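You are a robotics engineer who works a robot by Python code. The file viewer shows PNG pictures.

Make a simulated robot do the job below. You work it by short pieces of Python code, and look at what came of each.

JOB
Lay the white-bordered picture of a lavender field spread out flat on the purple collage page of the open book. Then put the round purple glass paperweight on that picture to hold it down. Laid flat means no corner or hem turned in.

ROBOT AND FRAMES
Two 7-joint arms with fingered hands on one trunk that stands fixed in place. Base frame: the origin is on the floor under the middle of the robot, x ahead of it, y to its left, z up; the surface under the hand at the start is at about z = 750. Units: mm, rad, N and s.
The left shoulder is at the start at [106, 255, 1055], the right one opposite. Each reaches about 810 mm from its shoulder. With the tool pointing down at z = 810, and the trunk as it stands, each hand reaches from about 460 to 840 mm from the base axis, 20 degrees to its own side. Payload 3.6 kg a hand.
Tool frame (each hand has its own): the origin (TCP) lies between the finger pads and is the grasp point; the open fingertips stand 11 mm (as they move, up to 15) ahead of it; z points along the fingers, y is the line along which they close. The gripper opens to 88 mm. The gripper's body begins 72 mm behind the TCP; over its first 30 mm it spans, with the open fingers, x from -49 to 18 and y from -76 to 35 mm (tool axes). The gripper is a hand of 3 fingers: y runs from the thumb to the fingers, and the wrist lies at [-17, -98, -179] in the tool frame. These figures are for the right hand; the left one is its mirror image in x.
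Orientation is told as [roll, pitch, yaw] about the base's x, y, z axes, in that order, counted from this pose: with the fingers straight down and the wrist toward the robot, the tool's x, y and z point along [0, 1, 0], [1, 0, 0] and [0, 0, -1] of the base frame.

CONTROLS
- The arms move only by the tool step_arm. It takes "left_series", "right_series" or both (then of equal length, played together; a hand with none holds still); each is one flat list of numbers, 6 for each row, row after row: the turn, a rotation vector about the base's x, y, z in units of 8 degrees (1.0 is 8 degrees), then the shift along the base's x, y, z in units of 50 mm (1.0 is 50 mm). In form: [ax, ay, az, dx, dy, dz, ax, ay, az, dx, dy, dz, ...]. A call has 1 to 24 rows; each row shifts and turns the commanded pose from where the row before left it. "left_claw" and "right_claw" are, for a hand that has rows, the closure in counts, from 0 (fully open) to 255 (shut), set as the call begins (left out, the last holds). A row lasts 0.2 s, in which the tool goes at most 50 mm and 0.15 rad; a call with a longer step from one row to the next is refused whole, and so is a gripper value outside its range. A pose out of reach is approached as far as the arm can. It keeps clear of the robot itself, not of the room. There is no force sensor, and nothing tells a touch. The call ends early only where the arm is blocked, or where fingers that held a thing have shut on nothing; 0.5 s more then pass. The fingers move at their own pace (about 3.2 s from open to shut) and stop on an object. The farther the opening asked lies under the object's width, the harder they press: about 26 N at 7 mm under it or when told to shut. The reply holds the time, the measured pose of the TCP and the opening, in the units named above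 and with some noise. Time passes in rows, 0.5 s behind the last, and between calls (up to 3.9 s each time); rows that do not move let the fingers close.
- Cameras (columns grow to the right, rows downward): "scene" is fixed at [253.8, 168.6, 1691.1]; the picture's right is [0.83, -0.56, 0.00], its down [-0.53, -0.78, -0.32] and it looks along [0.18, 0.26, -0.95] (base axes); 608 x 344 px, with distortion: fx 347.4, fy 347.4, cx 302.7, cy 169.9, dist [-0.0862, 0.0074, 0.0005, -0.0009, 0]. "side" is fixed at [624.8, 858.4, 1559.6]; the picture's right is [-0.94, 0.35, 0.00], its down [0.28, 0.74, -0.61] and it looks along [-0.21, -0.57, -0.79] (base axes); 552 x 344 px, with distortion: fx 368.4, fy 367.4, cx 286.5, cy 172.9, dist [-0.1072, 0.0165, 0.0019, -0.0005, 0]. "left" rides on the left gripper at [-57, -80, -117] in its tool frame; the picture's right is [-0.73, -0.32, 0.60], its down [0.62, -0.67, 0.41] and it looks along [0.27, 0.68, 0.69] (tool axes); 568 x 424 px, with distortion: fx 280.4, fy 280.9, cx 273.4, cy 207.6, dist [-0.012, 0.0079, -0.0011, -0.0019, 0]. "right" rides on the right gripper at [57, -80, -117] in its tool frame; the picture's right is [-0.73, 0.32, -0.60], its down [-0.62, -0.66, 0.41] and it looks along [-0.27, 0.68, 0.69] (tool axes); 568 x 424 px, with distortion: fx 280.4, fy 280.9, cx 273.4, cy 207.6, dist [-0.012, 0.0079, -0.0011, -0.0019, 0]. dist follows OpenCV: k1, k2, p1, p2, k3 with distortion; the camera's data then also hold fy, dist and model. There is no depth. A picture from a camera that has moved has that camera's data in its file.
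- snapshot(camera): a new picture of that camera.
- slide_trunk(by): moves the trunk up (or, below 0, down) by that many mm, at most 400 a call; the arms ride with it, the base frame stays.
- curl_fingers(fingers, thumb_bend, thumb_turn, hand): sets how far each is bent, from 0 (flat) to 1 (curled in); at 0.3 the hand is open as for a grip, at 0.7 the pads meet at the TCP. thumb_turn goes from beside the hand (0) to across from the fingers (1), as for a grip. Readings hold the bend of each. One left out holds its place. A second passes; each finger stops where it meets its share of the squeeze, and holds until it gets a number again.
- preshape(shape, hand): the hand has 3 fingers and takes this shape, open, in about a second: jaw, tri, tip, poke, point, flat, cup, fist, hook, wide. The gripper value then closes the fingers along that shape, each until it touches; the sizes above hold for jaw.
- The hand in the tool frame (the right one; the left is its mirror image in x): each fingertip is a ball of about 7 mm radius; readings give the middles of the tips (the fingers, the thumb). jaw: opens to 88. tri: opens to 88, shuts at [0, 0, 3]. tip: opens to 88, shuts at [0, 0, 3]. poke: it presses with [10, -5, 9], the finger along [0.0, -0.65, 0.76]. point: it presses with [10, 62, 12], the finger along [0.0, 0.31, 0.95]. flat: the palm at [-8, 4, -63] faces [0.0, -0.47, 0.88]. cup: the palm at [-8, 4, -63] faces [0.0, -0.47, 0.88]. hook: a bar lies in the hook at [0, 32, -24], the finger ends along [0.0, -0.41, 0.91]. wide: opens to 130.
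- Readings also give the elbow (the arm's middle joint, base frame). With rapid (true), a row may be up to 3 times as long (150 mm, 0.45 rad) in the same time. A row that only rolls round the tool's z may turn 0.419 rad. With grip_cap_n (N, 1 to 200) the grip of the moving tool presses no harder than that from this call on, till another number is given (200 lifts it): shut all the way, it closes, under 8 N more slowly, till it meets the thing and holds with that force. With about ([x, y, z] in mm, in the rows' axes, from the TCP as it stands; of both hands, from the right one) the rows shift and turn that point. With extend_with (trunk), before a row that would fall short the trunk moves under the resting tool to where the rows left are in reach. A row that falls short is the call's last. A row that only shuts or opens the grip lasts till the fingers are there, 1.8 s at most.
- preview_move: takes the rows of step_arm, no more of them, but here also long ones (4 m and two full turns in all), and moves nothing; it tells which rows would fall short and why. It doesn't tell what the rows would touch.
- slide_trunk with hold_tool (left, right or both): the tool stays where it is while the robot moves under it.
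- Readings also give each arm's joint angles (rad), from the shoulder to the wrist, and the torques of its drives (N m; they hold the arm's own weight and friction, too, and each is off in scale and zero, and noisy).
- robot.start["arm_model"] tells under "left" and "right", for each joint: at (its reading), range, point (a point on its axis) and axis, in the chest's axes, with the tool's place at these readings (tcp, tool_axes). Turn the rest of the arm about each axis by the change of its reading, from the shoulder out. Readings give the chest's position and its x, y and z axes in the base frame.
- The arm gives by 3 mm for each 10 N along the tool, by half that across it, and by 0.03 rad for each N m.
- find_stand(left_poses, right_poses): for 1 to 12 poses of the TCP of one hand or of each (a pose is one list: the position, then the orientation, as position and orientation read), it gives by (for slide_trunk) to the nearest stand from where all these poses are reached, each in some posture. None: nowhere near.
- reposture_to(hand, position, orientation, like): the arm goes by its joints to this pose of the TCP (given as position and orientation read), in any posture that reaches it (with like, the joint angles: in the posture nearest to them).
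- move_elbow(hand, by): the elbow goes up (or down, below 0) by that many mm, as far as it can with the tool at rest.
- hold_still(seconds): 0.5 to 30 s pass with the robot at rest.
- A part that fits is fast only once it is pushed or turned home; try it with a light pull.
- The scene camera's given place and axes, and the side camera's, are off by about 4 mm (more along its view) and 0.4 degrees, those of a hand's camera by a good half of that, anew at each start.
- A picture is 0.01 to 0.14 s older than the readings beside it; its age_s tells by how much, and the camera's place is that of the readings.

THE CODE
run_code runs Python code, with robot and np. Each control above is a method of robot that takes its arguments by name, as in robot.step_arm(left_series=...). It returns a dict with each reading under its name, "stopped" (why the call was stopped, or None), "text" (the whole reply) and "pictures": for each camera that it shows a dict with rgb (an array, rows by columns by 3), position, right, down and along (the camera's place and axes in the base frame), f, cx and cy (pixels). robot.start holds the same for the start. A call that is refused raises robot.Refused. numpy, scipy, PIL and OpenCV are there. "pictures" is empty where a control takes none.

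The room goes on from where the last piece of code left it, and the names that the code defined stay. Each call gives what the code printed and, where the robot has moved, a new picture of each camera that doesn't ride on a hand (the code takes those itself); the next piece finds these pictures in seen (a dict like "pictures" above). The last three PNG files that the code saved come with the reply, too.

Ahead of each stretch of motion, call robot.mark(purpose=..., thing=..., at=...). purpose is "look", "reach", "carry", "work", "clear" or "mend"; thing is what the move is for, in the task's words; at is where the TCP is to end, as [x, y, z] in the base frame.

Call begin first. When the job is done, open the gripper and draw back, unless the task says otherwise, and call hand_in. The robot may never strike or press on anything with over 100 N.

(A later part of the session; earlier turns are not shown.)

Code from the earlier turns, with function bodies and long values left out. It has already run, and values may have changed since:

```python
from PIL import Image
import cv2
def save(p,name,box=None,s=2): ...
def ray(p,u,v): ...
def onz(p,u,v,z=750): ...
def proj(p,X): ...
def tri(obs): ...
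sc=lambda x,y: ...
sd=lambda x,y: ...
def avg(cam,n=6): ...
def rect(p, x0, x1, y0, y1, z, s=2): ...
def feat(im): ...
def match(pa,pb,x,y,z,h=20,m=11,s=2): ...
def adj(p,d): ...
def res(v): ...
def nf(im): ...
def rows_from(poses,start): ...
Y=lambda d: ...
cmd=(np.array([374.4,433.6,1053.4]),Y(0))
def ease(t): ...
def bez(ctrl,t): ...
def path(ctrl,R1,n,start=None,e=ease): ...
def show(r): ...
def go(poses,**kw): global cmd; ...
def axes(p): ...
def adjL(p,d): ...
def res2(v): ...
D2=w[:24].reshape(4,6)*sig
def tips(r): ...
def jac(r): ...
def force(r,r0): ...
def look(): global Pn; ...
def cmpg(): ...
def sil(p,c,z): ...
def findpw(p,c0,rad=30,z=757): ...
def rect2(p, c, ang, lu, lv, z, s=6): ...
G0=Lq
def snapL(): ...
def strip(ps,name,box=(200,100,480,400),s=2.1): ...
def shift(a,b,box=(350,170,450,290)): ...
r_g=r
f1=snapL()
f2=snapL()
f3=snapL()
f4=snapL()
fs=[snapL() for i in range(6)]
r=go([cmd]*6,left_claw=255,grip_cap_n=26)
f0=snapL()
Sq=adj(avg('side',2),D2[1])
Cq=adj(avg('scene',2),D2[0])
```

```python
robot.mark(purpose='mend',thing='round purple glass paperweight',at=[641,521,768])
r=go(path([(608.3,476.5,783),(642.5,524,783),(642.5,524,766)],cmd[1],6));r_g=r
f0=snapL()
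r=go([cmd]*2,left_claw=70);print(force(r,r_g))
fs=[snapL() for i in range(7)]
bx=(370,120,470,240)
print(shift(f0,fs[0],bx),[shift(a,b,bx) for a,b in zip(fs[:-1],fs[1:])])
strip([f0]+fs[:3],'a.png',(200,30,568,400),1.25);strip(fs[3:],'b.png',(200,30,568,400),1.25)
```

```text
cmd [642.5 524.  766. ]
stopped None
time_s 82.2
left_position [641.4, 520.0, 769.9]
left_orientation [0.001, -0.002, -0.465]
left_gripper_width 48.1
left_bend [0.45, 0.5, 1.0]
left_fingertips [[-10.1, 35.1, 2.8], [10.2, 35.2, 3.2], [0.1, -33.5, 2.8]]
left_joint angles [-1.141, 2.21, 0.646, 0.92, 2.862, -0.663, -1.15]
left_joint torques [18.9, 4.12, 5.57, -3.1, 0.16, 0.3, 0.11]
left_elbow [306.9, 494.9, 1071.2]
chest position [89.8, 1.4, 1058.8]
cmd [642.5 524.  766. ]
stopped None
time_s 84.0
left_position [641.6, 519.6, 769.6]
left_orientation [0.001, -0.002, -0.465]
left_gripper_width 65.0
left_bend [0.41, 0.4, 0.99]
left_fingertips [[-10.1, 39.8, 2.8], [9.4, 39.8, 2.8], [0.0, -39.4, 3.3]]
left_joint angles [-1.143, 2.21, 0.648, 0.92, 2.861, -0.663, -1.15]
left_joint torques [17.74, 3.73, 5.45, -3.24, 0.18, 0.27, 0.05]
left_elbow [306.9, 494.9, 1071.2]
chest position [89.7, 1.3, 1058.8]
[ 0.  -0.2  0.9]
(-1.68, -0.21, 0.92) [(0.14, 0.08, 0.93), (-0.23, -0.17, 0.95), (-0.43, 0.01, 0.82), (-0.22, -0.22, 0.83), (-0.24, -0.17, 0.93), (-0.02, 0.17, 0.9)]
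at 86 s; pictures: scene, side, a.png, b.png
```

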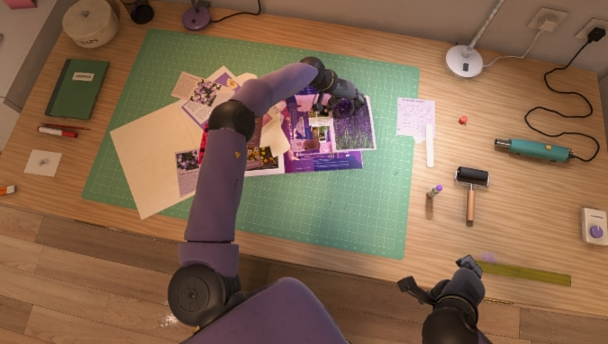

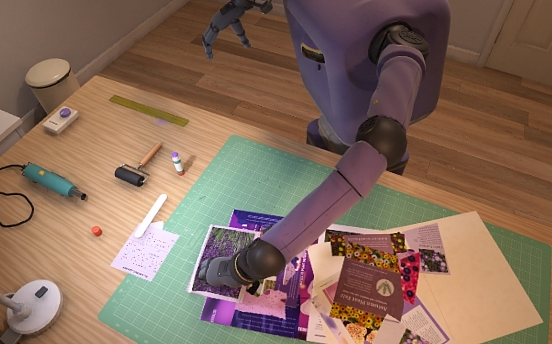

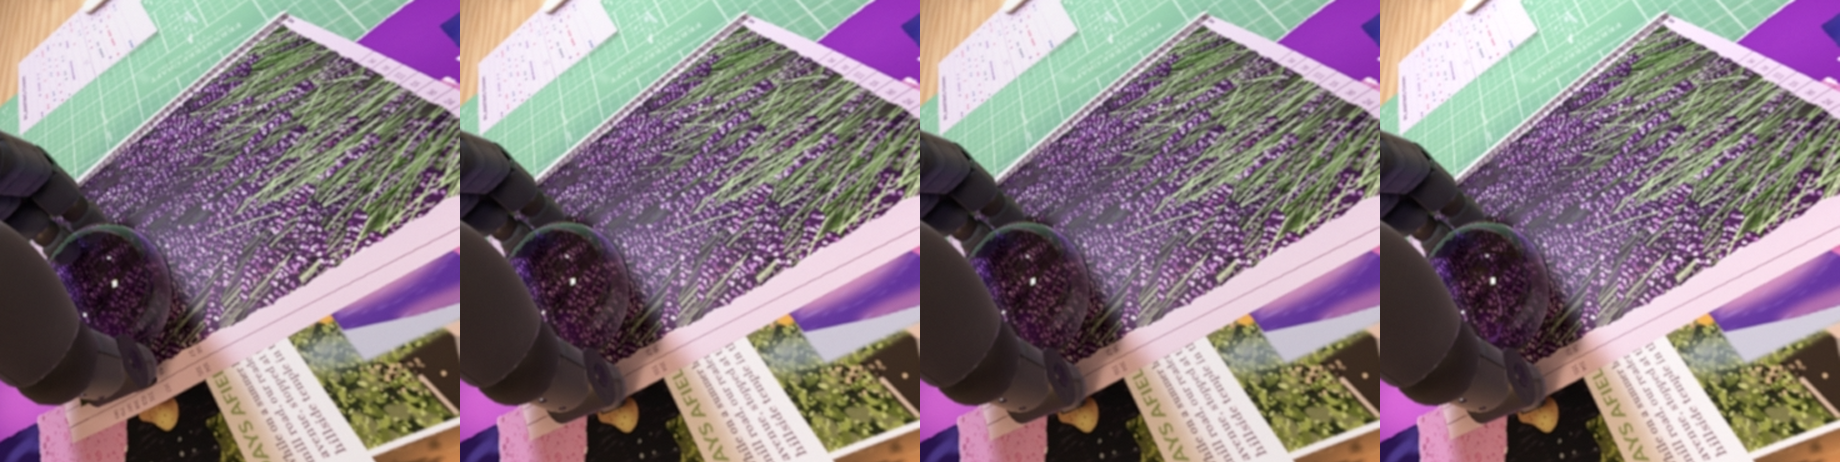

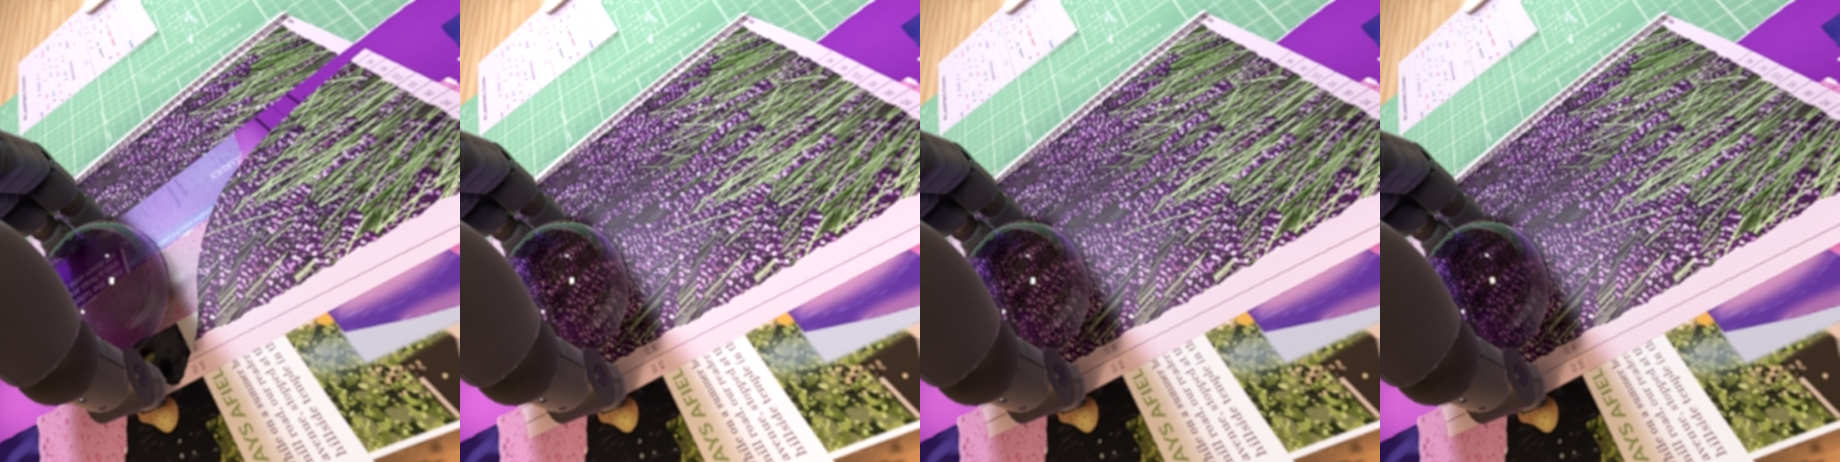

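```python
fa=snapL();print('4s drift',shift(fs[-1],fa,bx))
r=go([cmd]*8,left_claw=255,grip_cap_n=2)
gs=[snapL() for i in range(4)]
print(shift(fa,gs[0],bx),[shift(a,b,bx) for a,b in zip(gs[:-1],gs[1:])])
strip([fs[-1],fa],'a.png',(200,30,568,400),2);strip(gs,'b.png',(200,130,420,400),2.1)
print([g['age_s'] for g in gs],[g['position'] for g in gs])
```

```text
4s drift (-4.94, -2.06, 0.87)
cmd [642.5 524.  766. ]
stopped None
time_s 92.6
left_position [641.7, 519.6, 769.8]
left_orientation [0.001, -0.002, -0.465]
left_gripper_width 56.3
left_bend [0.44, 0.44, 0.99]
left_fingertips [[-9.2, 34.9, 2.7], [10.2, 35.2, 3.1], [-0.2, -36.2, 3.7]]
left_joint angles [-1.143, 2.21, 0.648, 0.92, 2.861, -0.663, -1.15]
left_joint torques [17.39, 3.77, 5.22, -3.11, 0.14, 0.24, 0.05]
left_elbow [306.9, 494.9, 1071.2]
chest position [89.7, 1.3, 1058.8]
(2.57, 2.48, 0.86) [(-0.0, -0.02, 0.9), (0.02, -0.01, 0.91), (-0.01, 0.01, 0.9)]
[0.079, 0.079, 0.079, 0.079] [array([543.3, 506. , 886.1]), array([543.3, 506. , 886.1]), array([543.3, 506. , 886.1]), array([543.3, 506. , 886.1])]
at 93 s; pictures: scene, side, a.png, b.png
```

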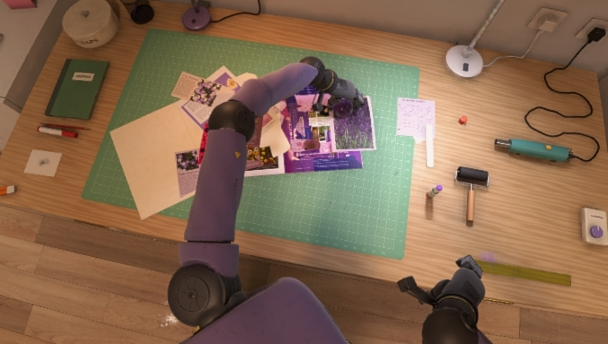

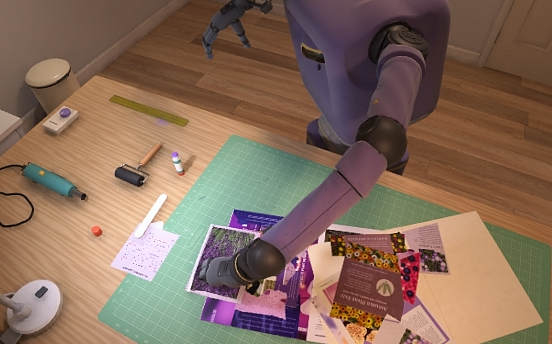

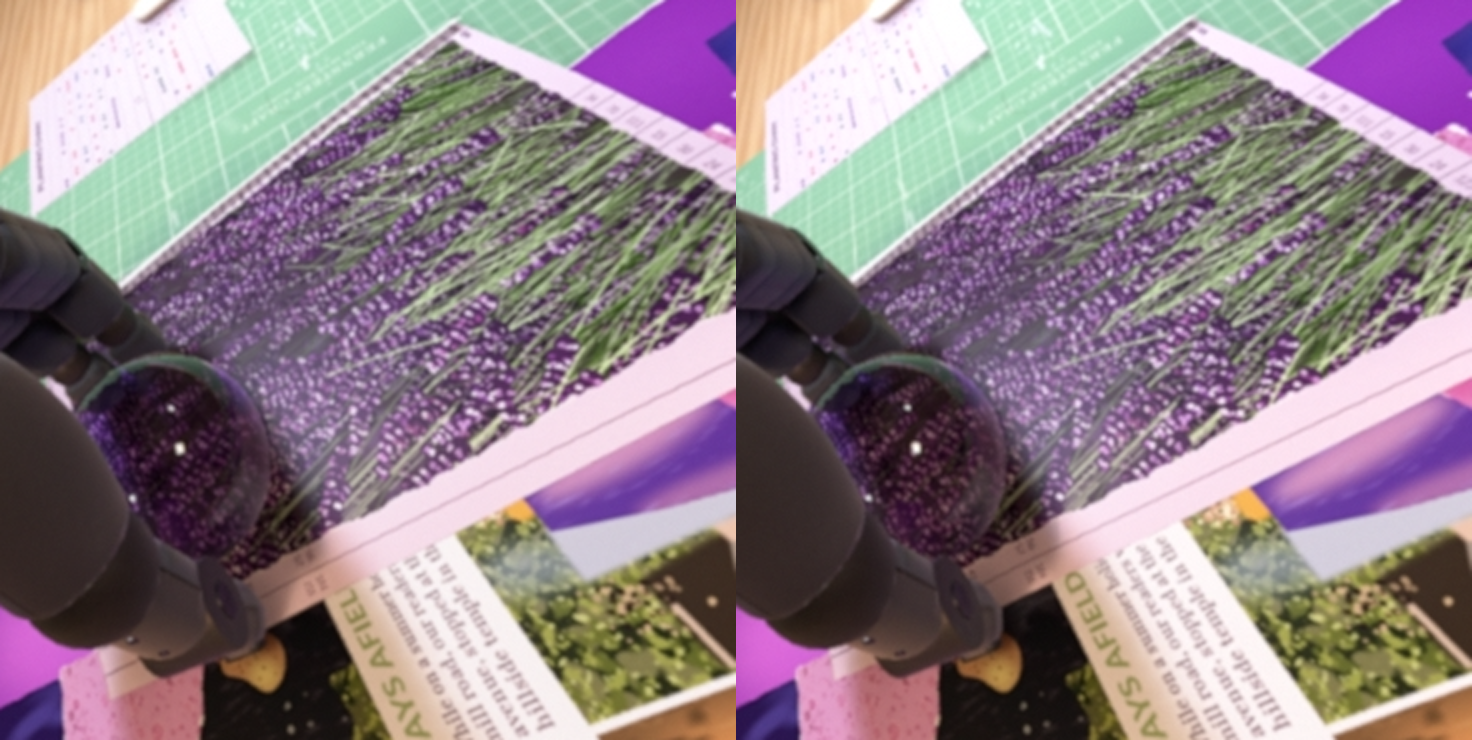

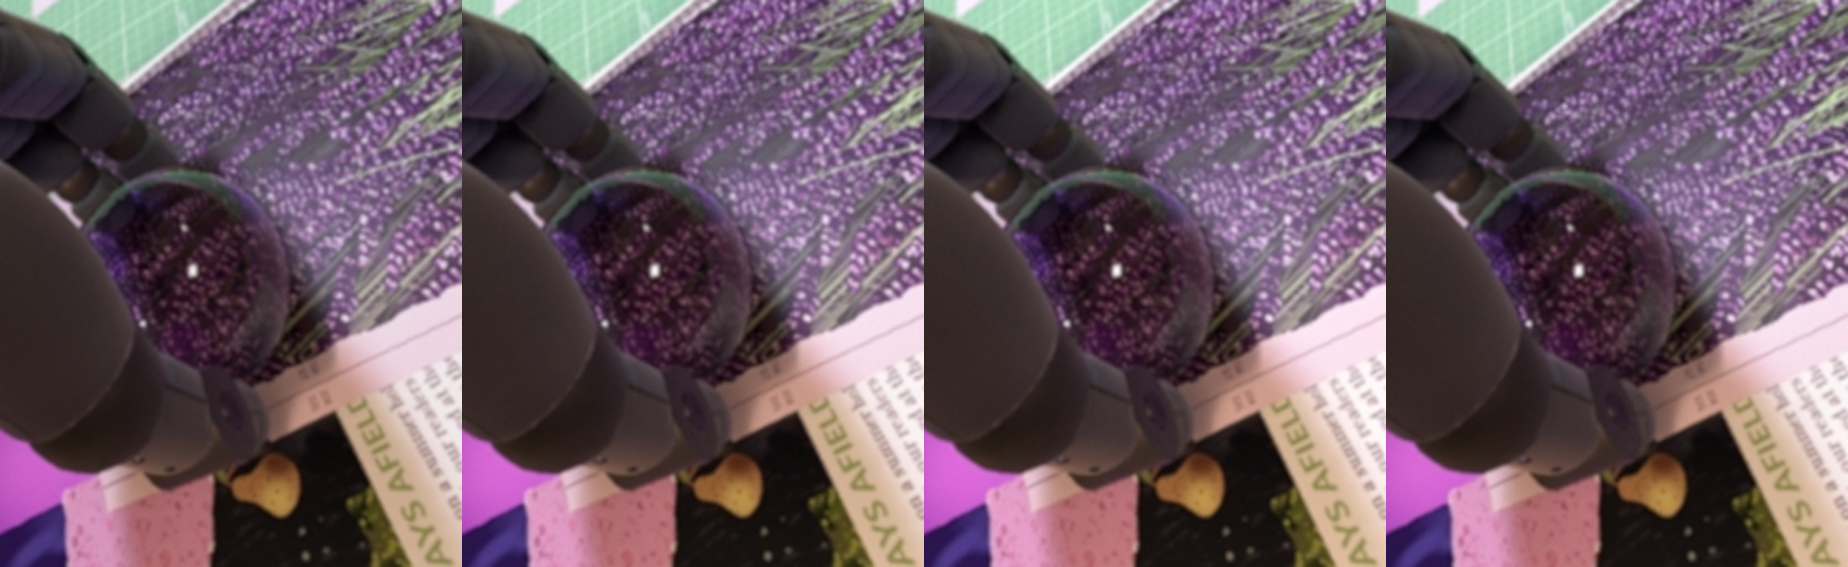

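```python
r=go([cmd]*3,left_claw=255,grip_cap_n=1)
g1=[snapL() for i in range(2)];print([g['position'] for g in g1],[g['age_s'] for g in g1],shift(gs[-1],g1[0],bx))
r=go([cmd]*2,left_claw=65)
hs=[snapL() for i in range(4)]
print(shift(g1[-1],hs[0],bx),[shift(a,b,bx) for a,b in zip(hs[:-1],hs[1:])])
strip([g1[-1]]+hs[:3],'b.png',(200,130,420,400),2.1)
print([g['age_s'] for g in hs],[g['position'] for g in hs])
```

```text
cmd [642.5 524.  766. ]
stopped None
time_s 93.4
left_position [641.7, 519.5, 769.8]
left_orientation [0.001, -0.002, -0.465]
left_gripper_width 56.3
left_bend [0.44, 0.44, 0.99]
left_fingertips [[-9.2, 34.9, 2.7], [10.2, 35.2, 3.1], [0.3, -37.3, 2.7]]
left_joint angles [-1.143, 2.21, 0.648, 0.92, 2.861, -0.663, -1.15]
left_joint torques [17.38, 3.85, 5.21, -3.09, 0.14, 0.24, 0.04]
left_elbow [306.9, 494.9, 1071.2]
chest position [89.7, 1.3, 1058.8]
[array([543.4, 506. , 886.1]), array([543.4, 506. , 886.1])] [0.08, 0.08] (0.04, 0.06, 0.9)
cmd [642.5 524.  766. ]
stopped None
time_s 94.7
left_position [641.6, 519.6, 769.7]
left_orientation [0.001, -0.002, -0.465]
left_gripper_width 65.2
left_bend [0.4, 0.41, 0.99]
left_fingertips [[-9.6, 40.4, 3.3], [9.7, 39.7, 4.3], [-0.3, -40.2, 3.2]]
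left_joint angles [-1.143, 2.21, 0.648, 0.92, 2.861, -0.663, -1.15]
left_joint torques [17.72, 4.2, 5.35, -3.18, 0.17, 0.26, 0.04]
left_elbow [306.9, 494.9, 1071.2]
chest position [89.7, 1.3, 1058.8]
(-1.75, -0.73, 0.86) [(-0.32, 0.21, 0.94), (-0.44, -0.59, 0.96), (-0.7, -0.0, 0.93)]
[0.079, 0.085, 0.091, 0.097] [array([543.3, 506. , 886.1]), array([543.3, 506. , 886.1]), array([543.3, 506. , 886.1]), array([543.3, 506. , 886.1])]
at 96 s; pictures: scene, side, b.png
```

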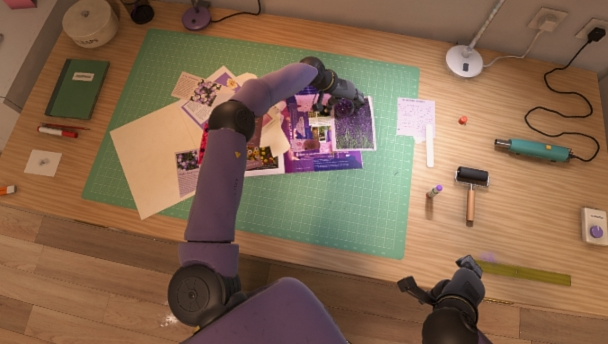

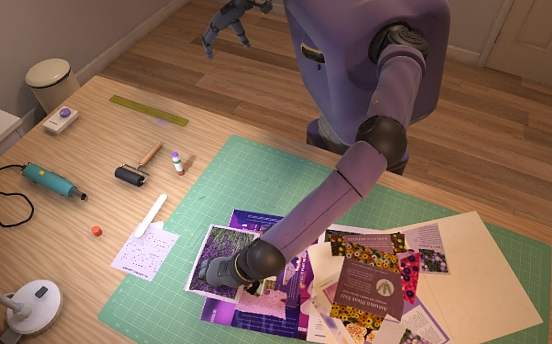

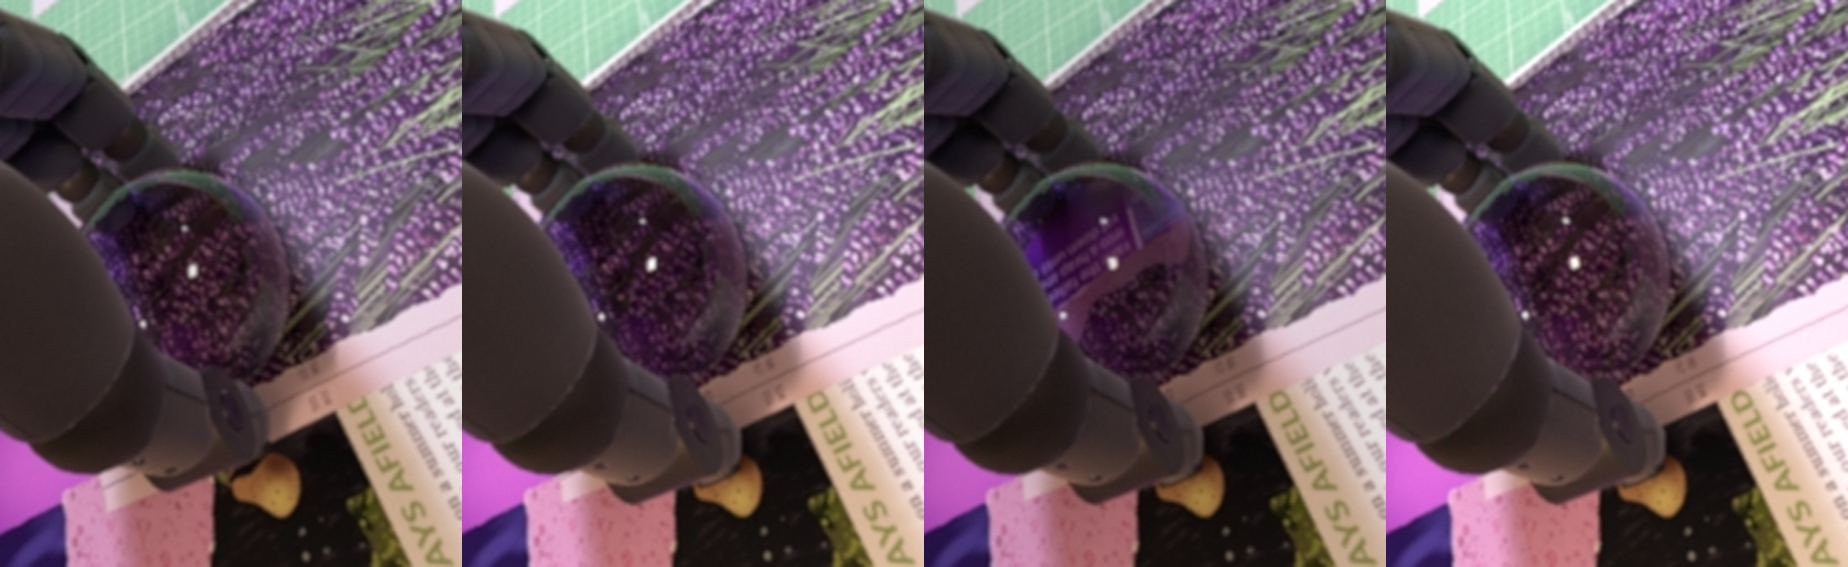

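```python
import time
t0=time.time();W=[]
for i in range(4):
    rr=robot.hold_still(seconds=3)
    a=snapL();b=snapL();W.append(b);rest=a['age_s']==b['age_s']
    print(rr['time_s'],a['age_s'],b['age_s'],shift(a,b,bx),round(time.time()-t0))
    if rest:break
Image.fromarray(np.hstack([rect(p,540,720,430,610,757,2.6) for p in W])).save('a.png')
strip(W,'b.png',(200,130,420,400),2.1)
```

```text
103.0 0.095 0.077 (-0.1, 0.3, 0.91) 57
106.7 0.1 0.083 (-0.95, -0.9, 0.89) 83
110.3 0.106 0.099 (-0.38, -0.0, 0.92) 107
114.0 0.075 0.105 (-0.03, 0.11, 0.88) 129
at 115 s; pictures: scene, side, a.png, b.png
```

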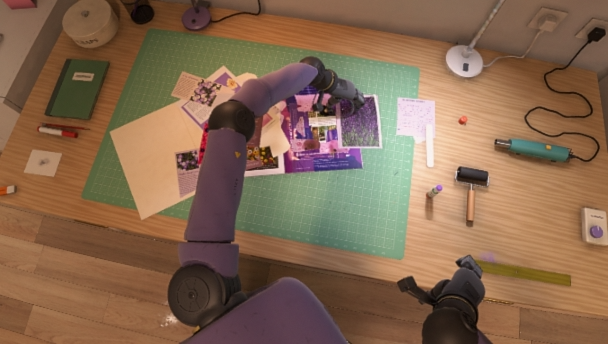

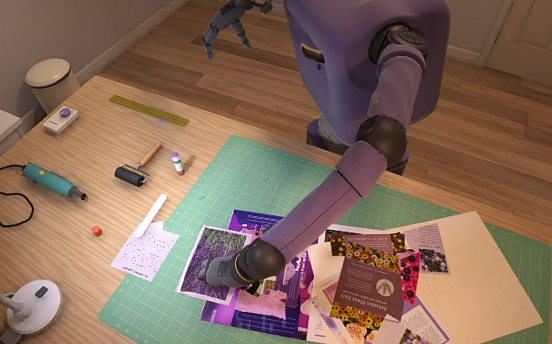

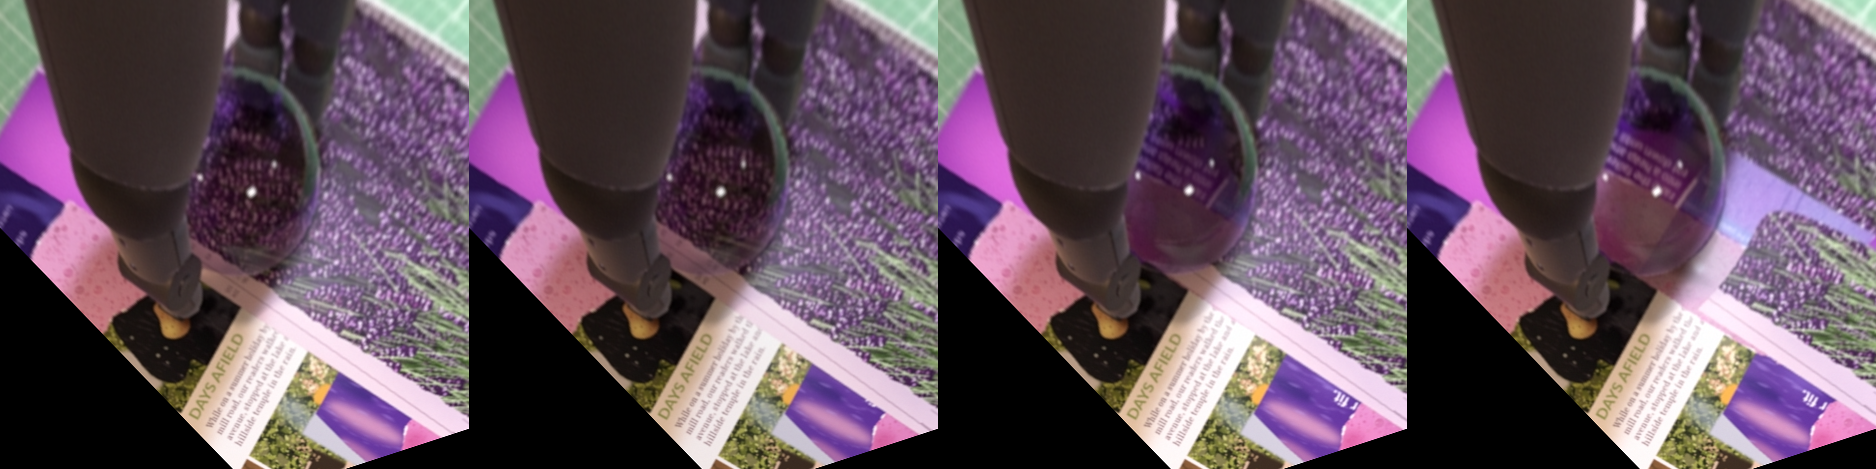

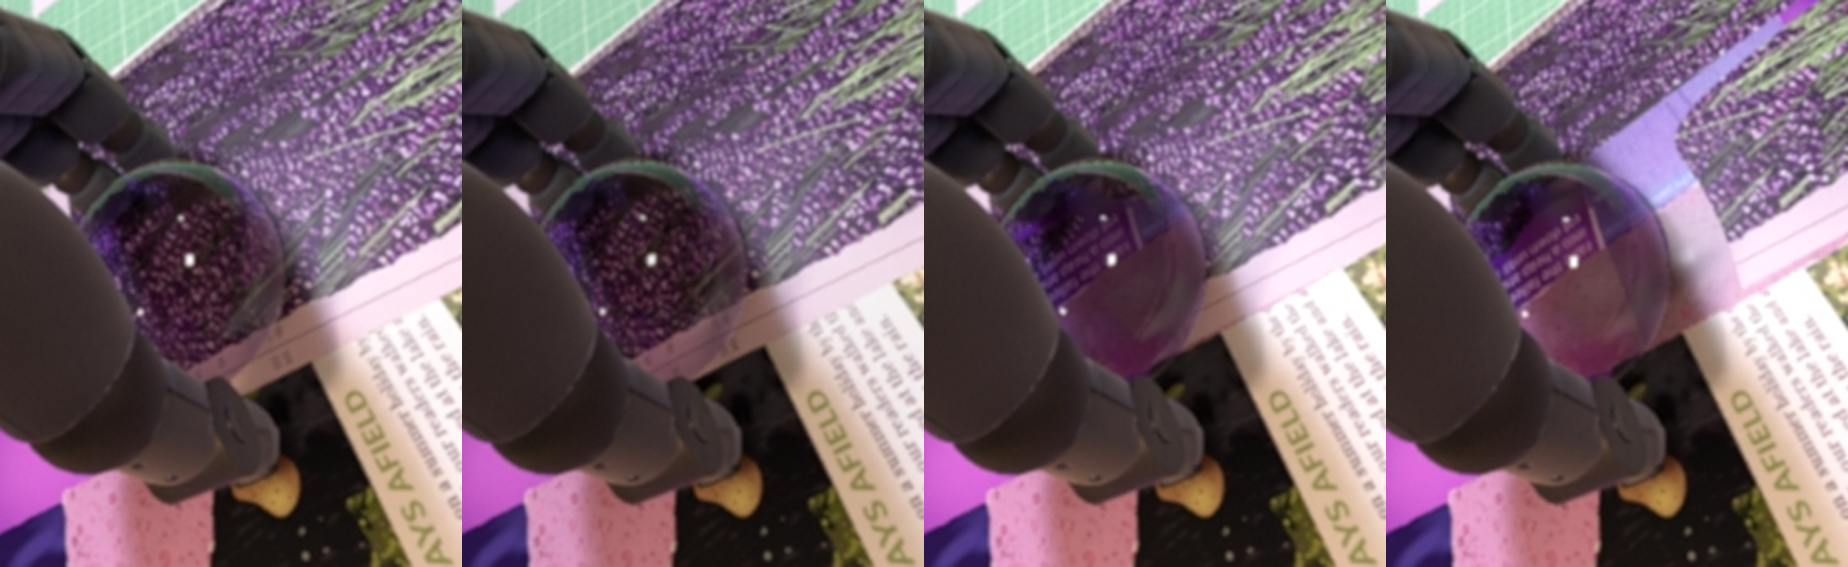

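```python
W2=[]
for i in range(4):
    if i: rr=robot.hold_still(seconds=3)
    a=snapL();b=snapL();W2.append(b);rest=a['age_s']==b['age_s']
    print(rr['time_s'],a['age_s'],b['age_s'],shift(a,b,bx))
    if rest:break
Image.fromarray(np.hstack([rect(p,540,720,430,610,757,2.6) for p in W2])).save('a.png')
strip(W2,'b.png',(200,130,420,400),2.1)
```

```text
114.0 0.075 0.101 (-0.23, -0.03, 0.9)
122.3 0.078 0.074 (0.18, 0.31, 0.89)
126.0 0.074 0.103 (-0.09, 0.17, 0.9)
129.6 0.079 0.085 (-0.03, 0.05, 0.9)
at 130 s; pictures: scene, side, a.png, b.png
```

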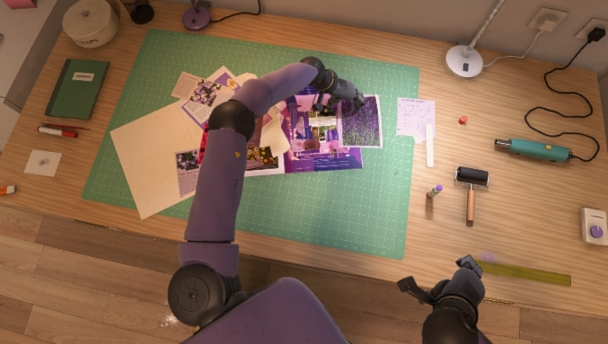

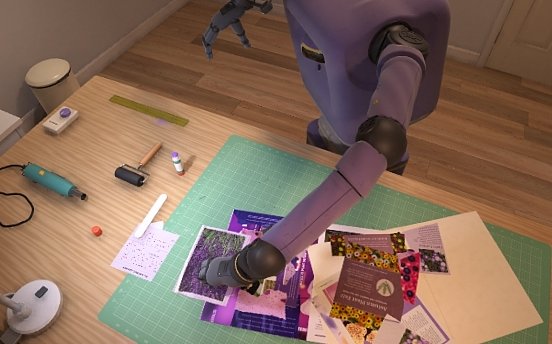

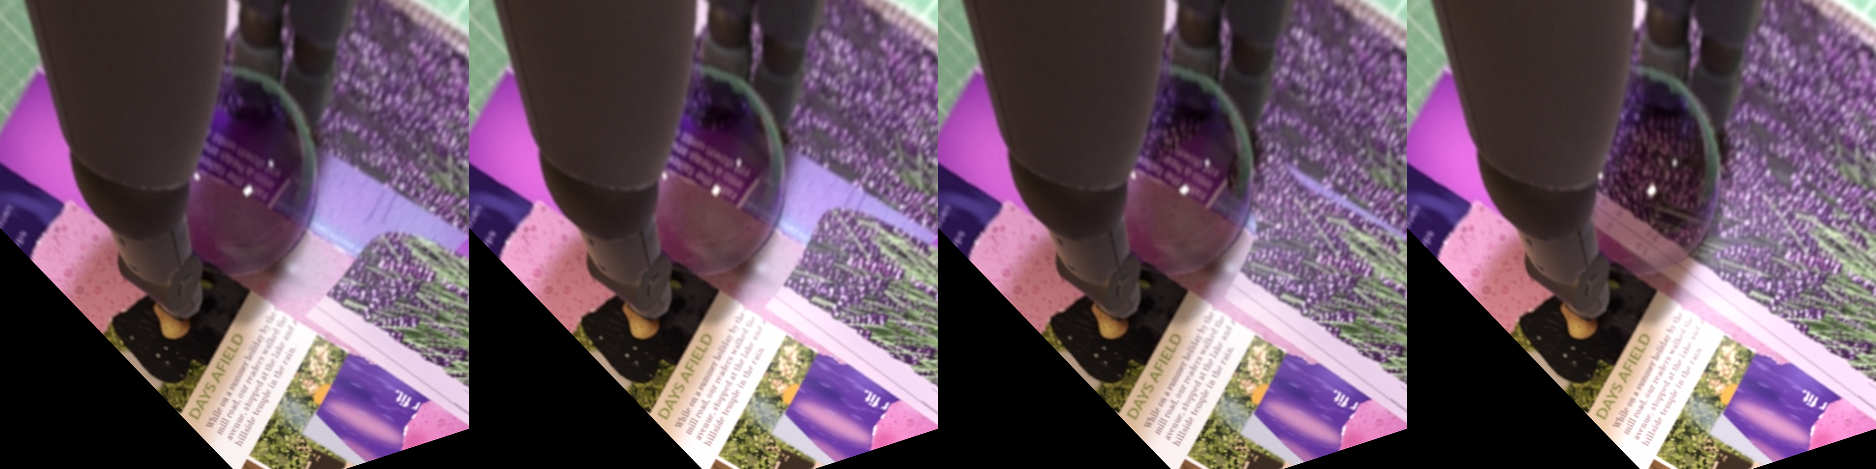

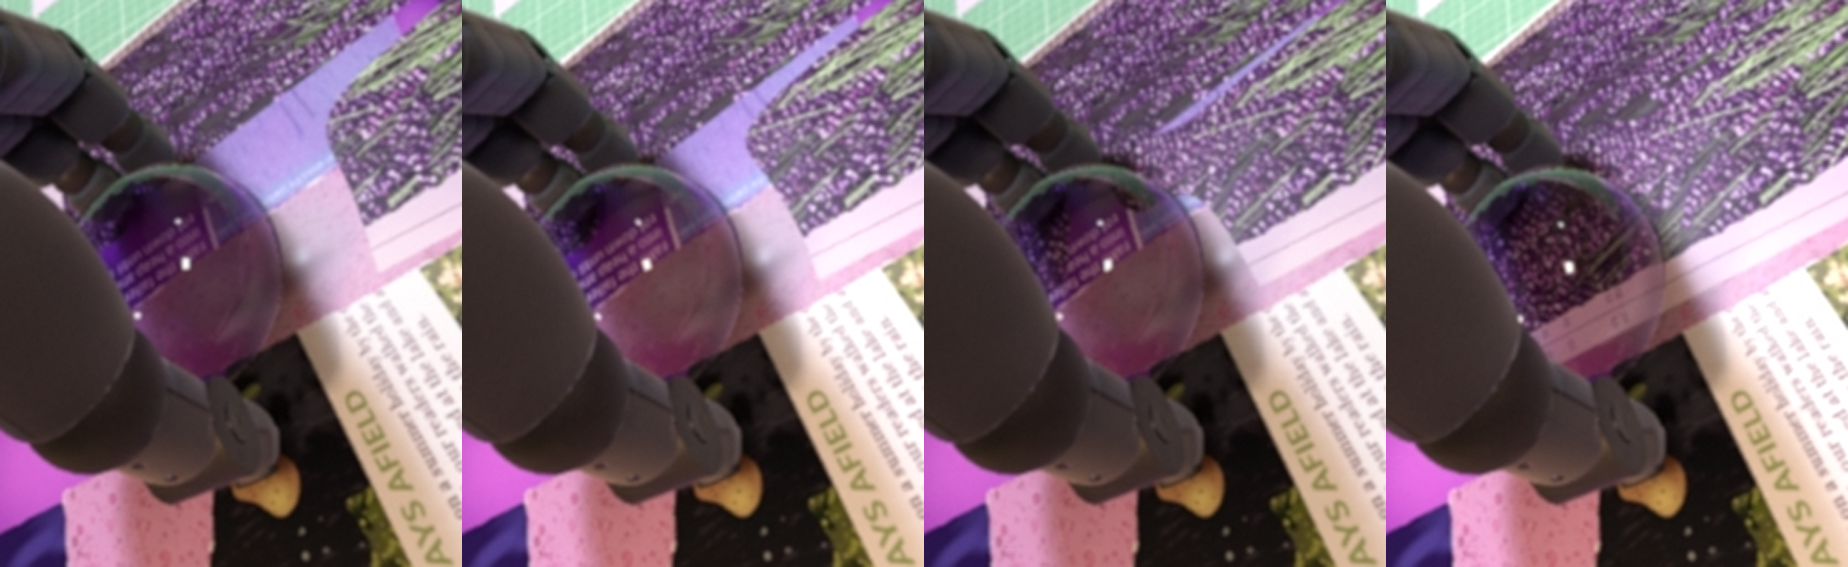

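```python
Wend=snapL();Send=adj(robot.snapshot(camera='side')['pictures']['side'],D2[1])
robot.mark(purpose='mend',thing='round purple glass paperweight',at=[520,305,766])
q=(cmd[0]+[0,1,-0.8],cmd[1])
r=go([q]*7,left_claw=255,grip_cap_n=26);G0=snapL()
if r['left_gripper_width']<52:
    r=go(path([cmd[0]+[0,0,15],cmd[0]+[-4,-10,24]],cmd[1],4))
look();cmpg()
Image.fromarray(np.hstack([rect(p,520,800,320,620,757,2) for p in [Wend,Send,Pn['scene']]])).save('b.png')
```

```text
cmd [642.5 525.  765.2]
stopped None
time_s 135.6
left_position [641.7, 519.7, 769.7]
left_orientation [0.003, -0.002, -0.465]
left_gripper_width 57.1
left_bend [0.44, 0.44, 0.99]
left_fingertips [[-10.1, 36.4, 3.5], [10.8, 36.2, 4.2], [0.0, -36.0, 1.6]]
left_joint angles [-1.143, 2.21, 0.648, 0.92, 2.861, -0.663, -1.15]
left_joint torques [17.63, 3.71, 5.39, -3.04, 0.2, 0.26, 0.06]
left_elbow [306.9, 494.9, 1071.2]
chest position [89.7, 1.4, 1058.8]
at 136 s; pictures: scene, side, a.png, c.png, b.png
```

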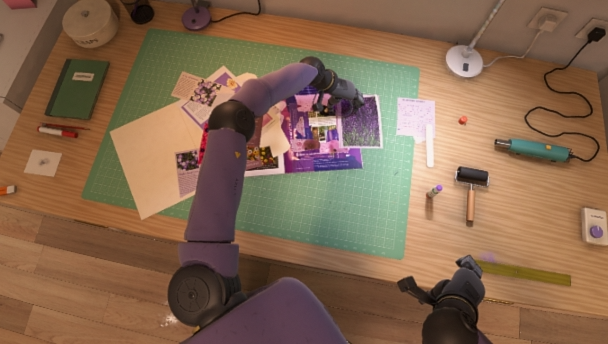

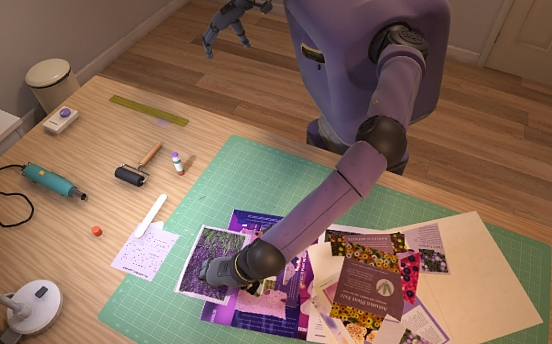

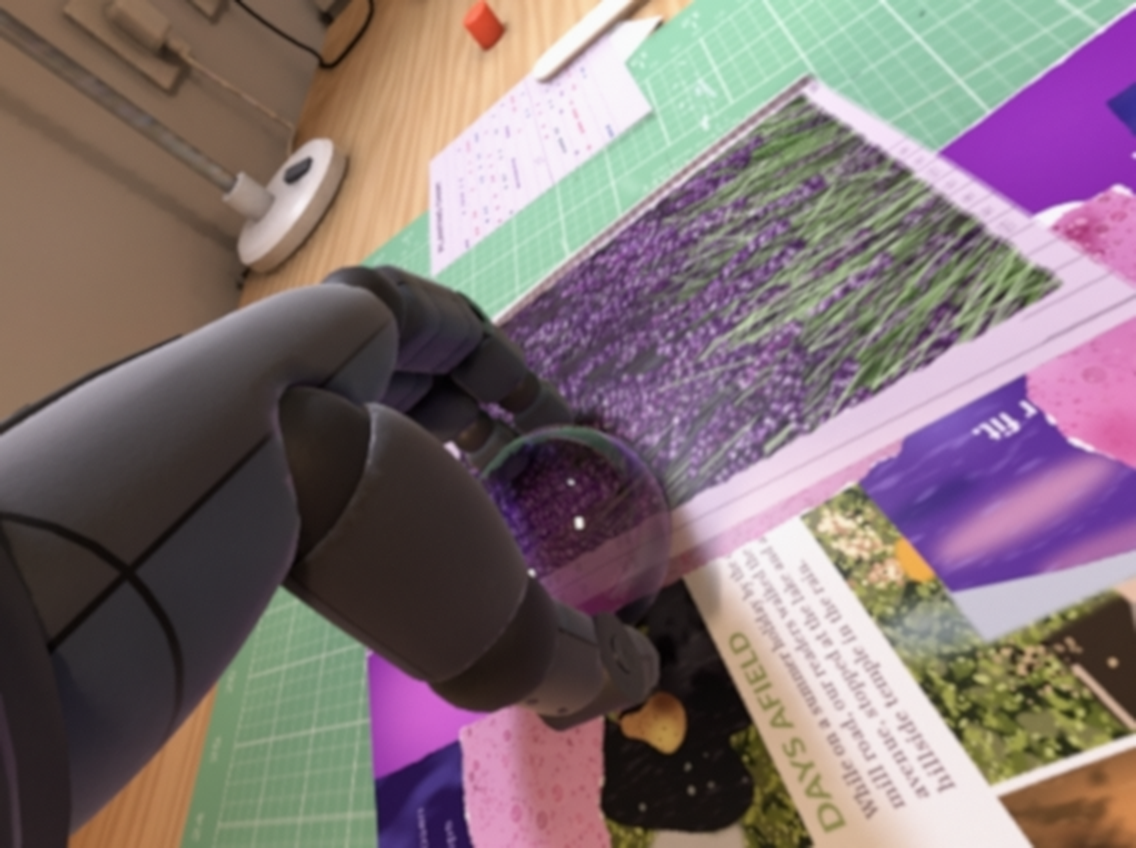

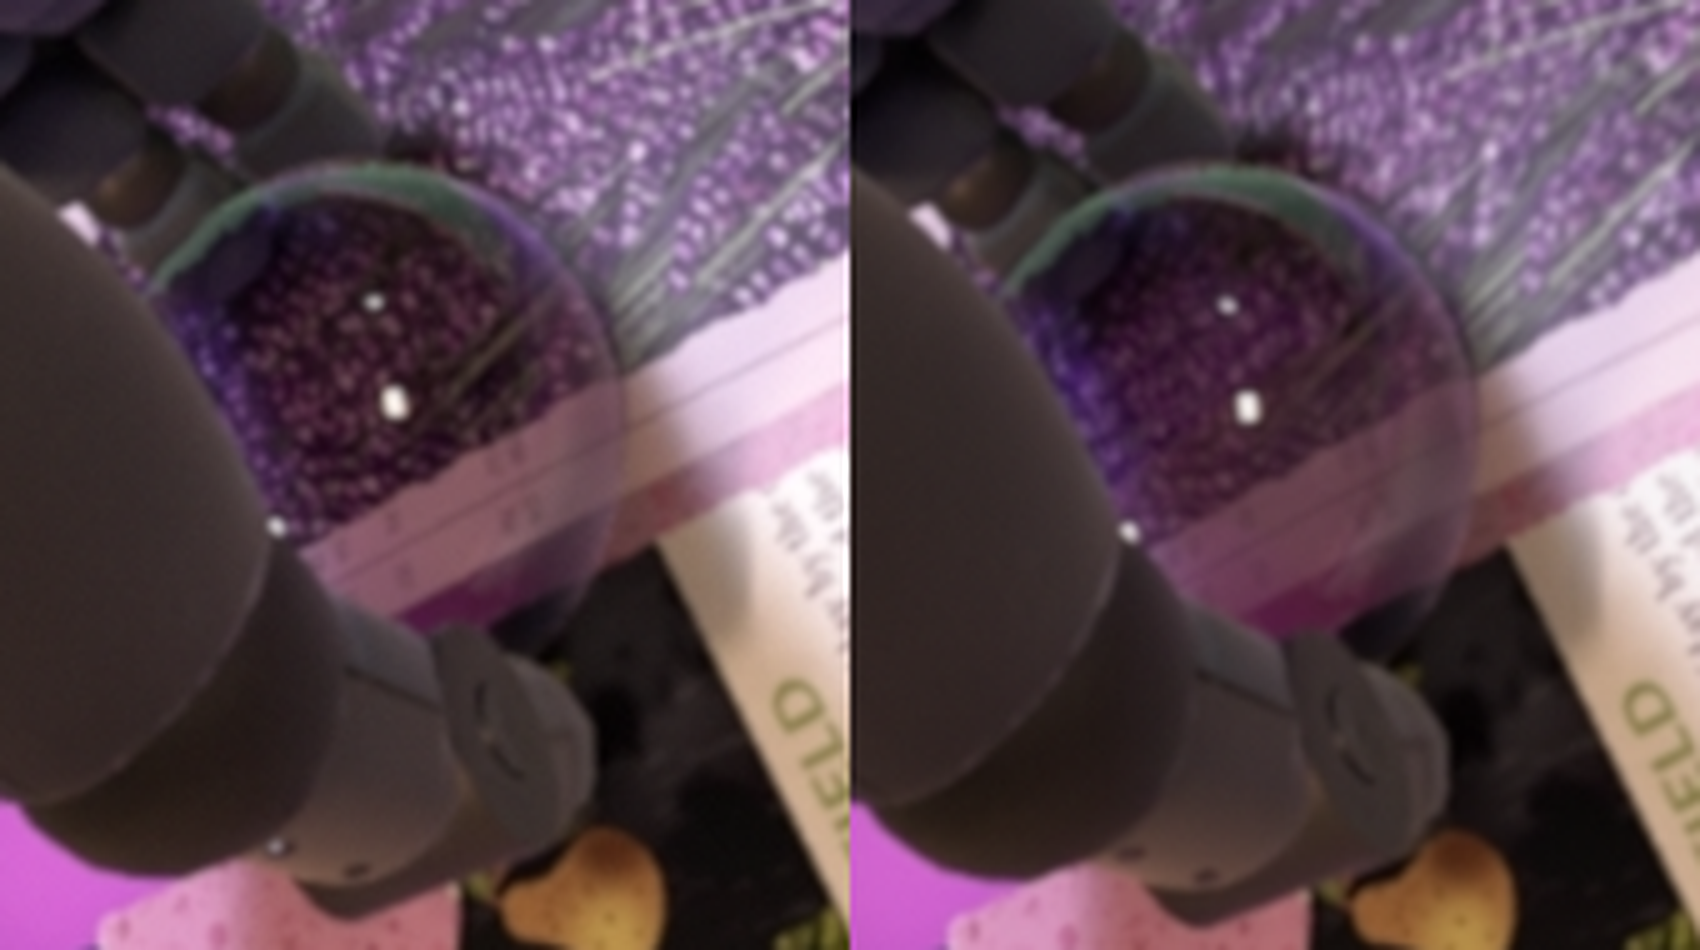

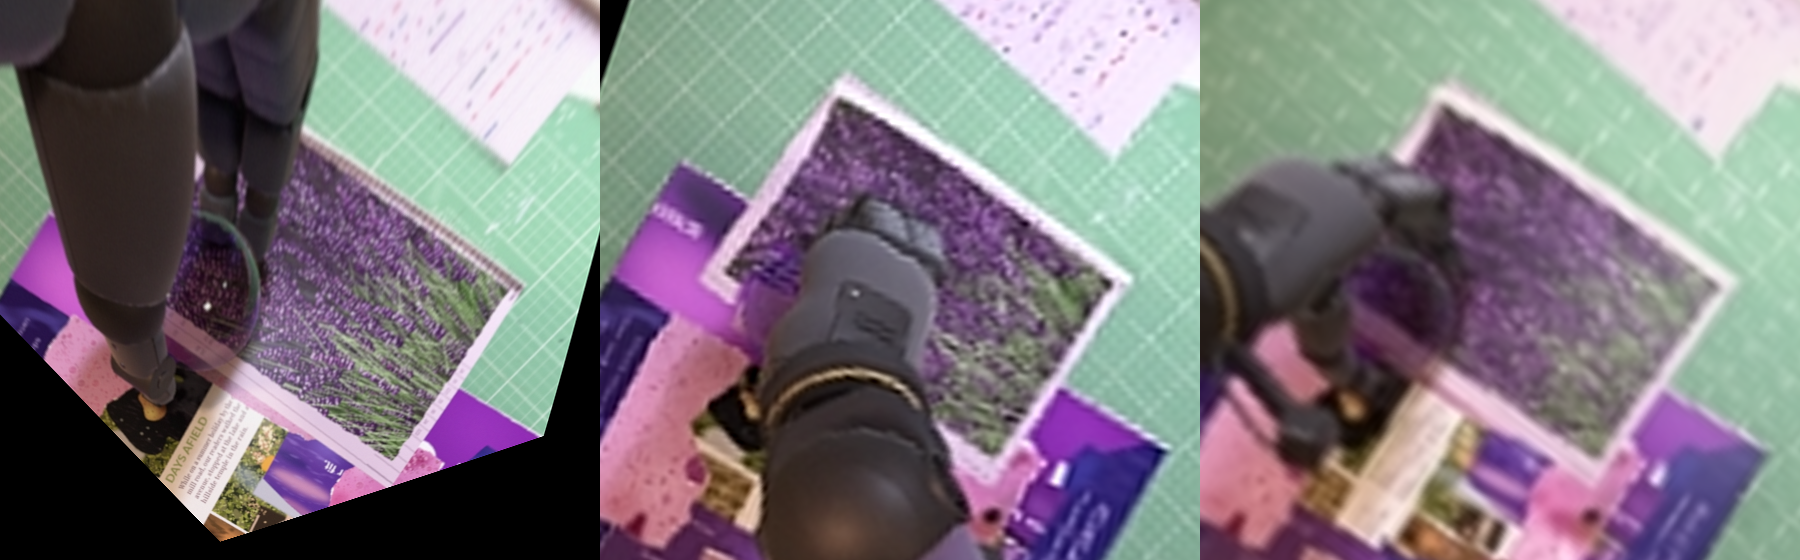

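```python
q=(cmd[0]+[-1,0,-1.2],Y(-26))
r=go([q]*5,left_claw=255,grip_cap_n=200);print(r['text'][-400:])
look();cmpg()
```

```text
cmd [641.5 525.  764. ]
stopped None
time_s 137.4
left_position [641.3, 519.8, 769.9]
left_orientation [0.002, -0.002, -0.451]
left_gripper_width 47.9
left_bend [0.46, 0.5, 0.99]
left_fingertips [[-9.0, 34.1, 3.4], [9.5, 33.7, 3.4], [-0.5, -33.0, 3.2]]
left_joint angles [-1.136, 2.208, 0.641, 0.93, 2.857, -0.649, -1.134]
left_joint torques [15.65, 3.58, 4.51, -2.45, 0.06, 0.09, 0.06]
left_elbow [305.2, 492.5, 1074.7]
chest position [89.5, 1.2, 1058.9]
int angles: [2.136, 0.192, -1.447, 1.906, -1.838, 1.726, -1.468]
right_joint torques: [12.87, 1.03, 5.07, -1.86, -0.56, 0.04, 0.09]
right_elbow: [398.6, -284.1, 1162.8]
left joints allow a turn about the tool's z of: [0.0, -0.698]
trunk travel left (down, up): [-201.0, 557.0]
chest position: [89.5, 1.2, 1058.9]
chest axes: [[0.9739, -0.0003, -0.2271], [0.0, 1.0, -0.0012], [0.2271, 0.0012, 0.9739]]
at 137 s; pictures: scene, side, a.png, b.png, c.png
```

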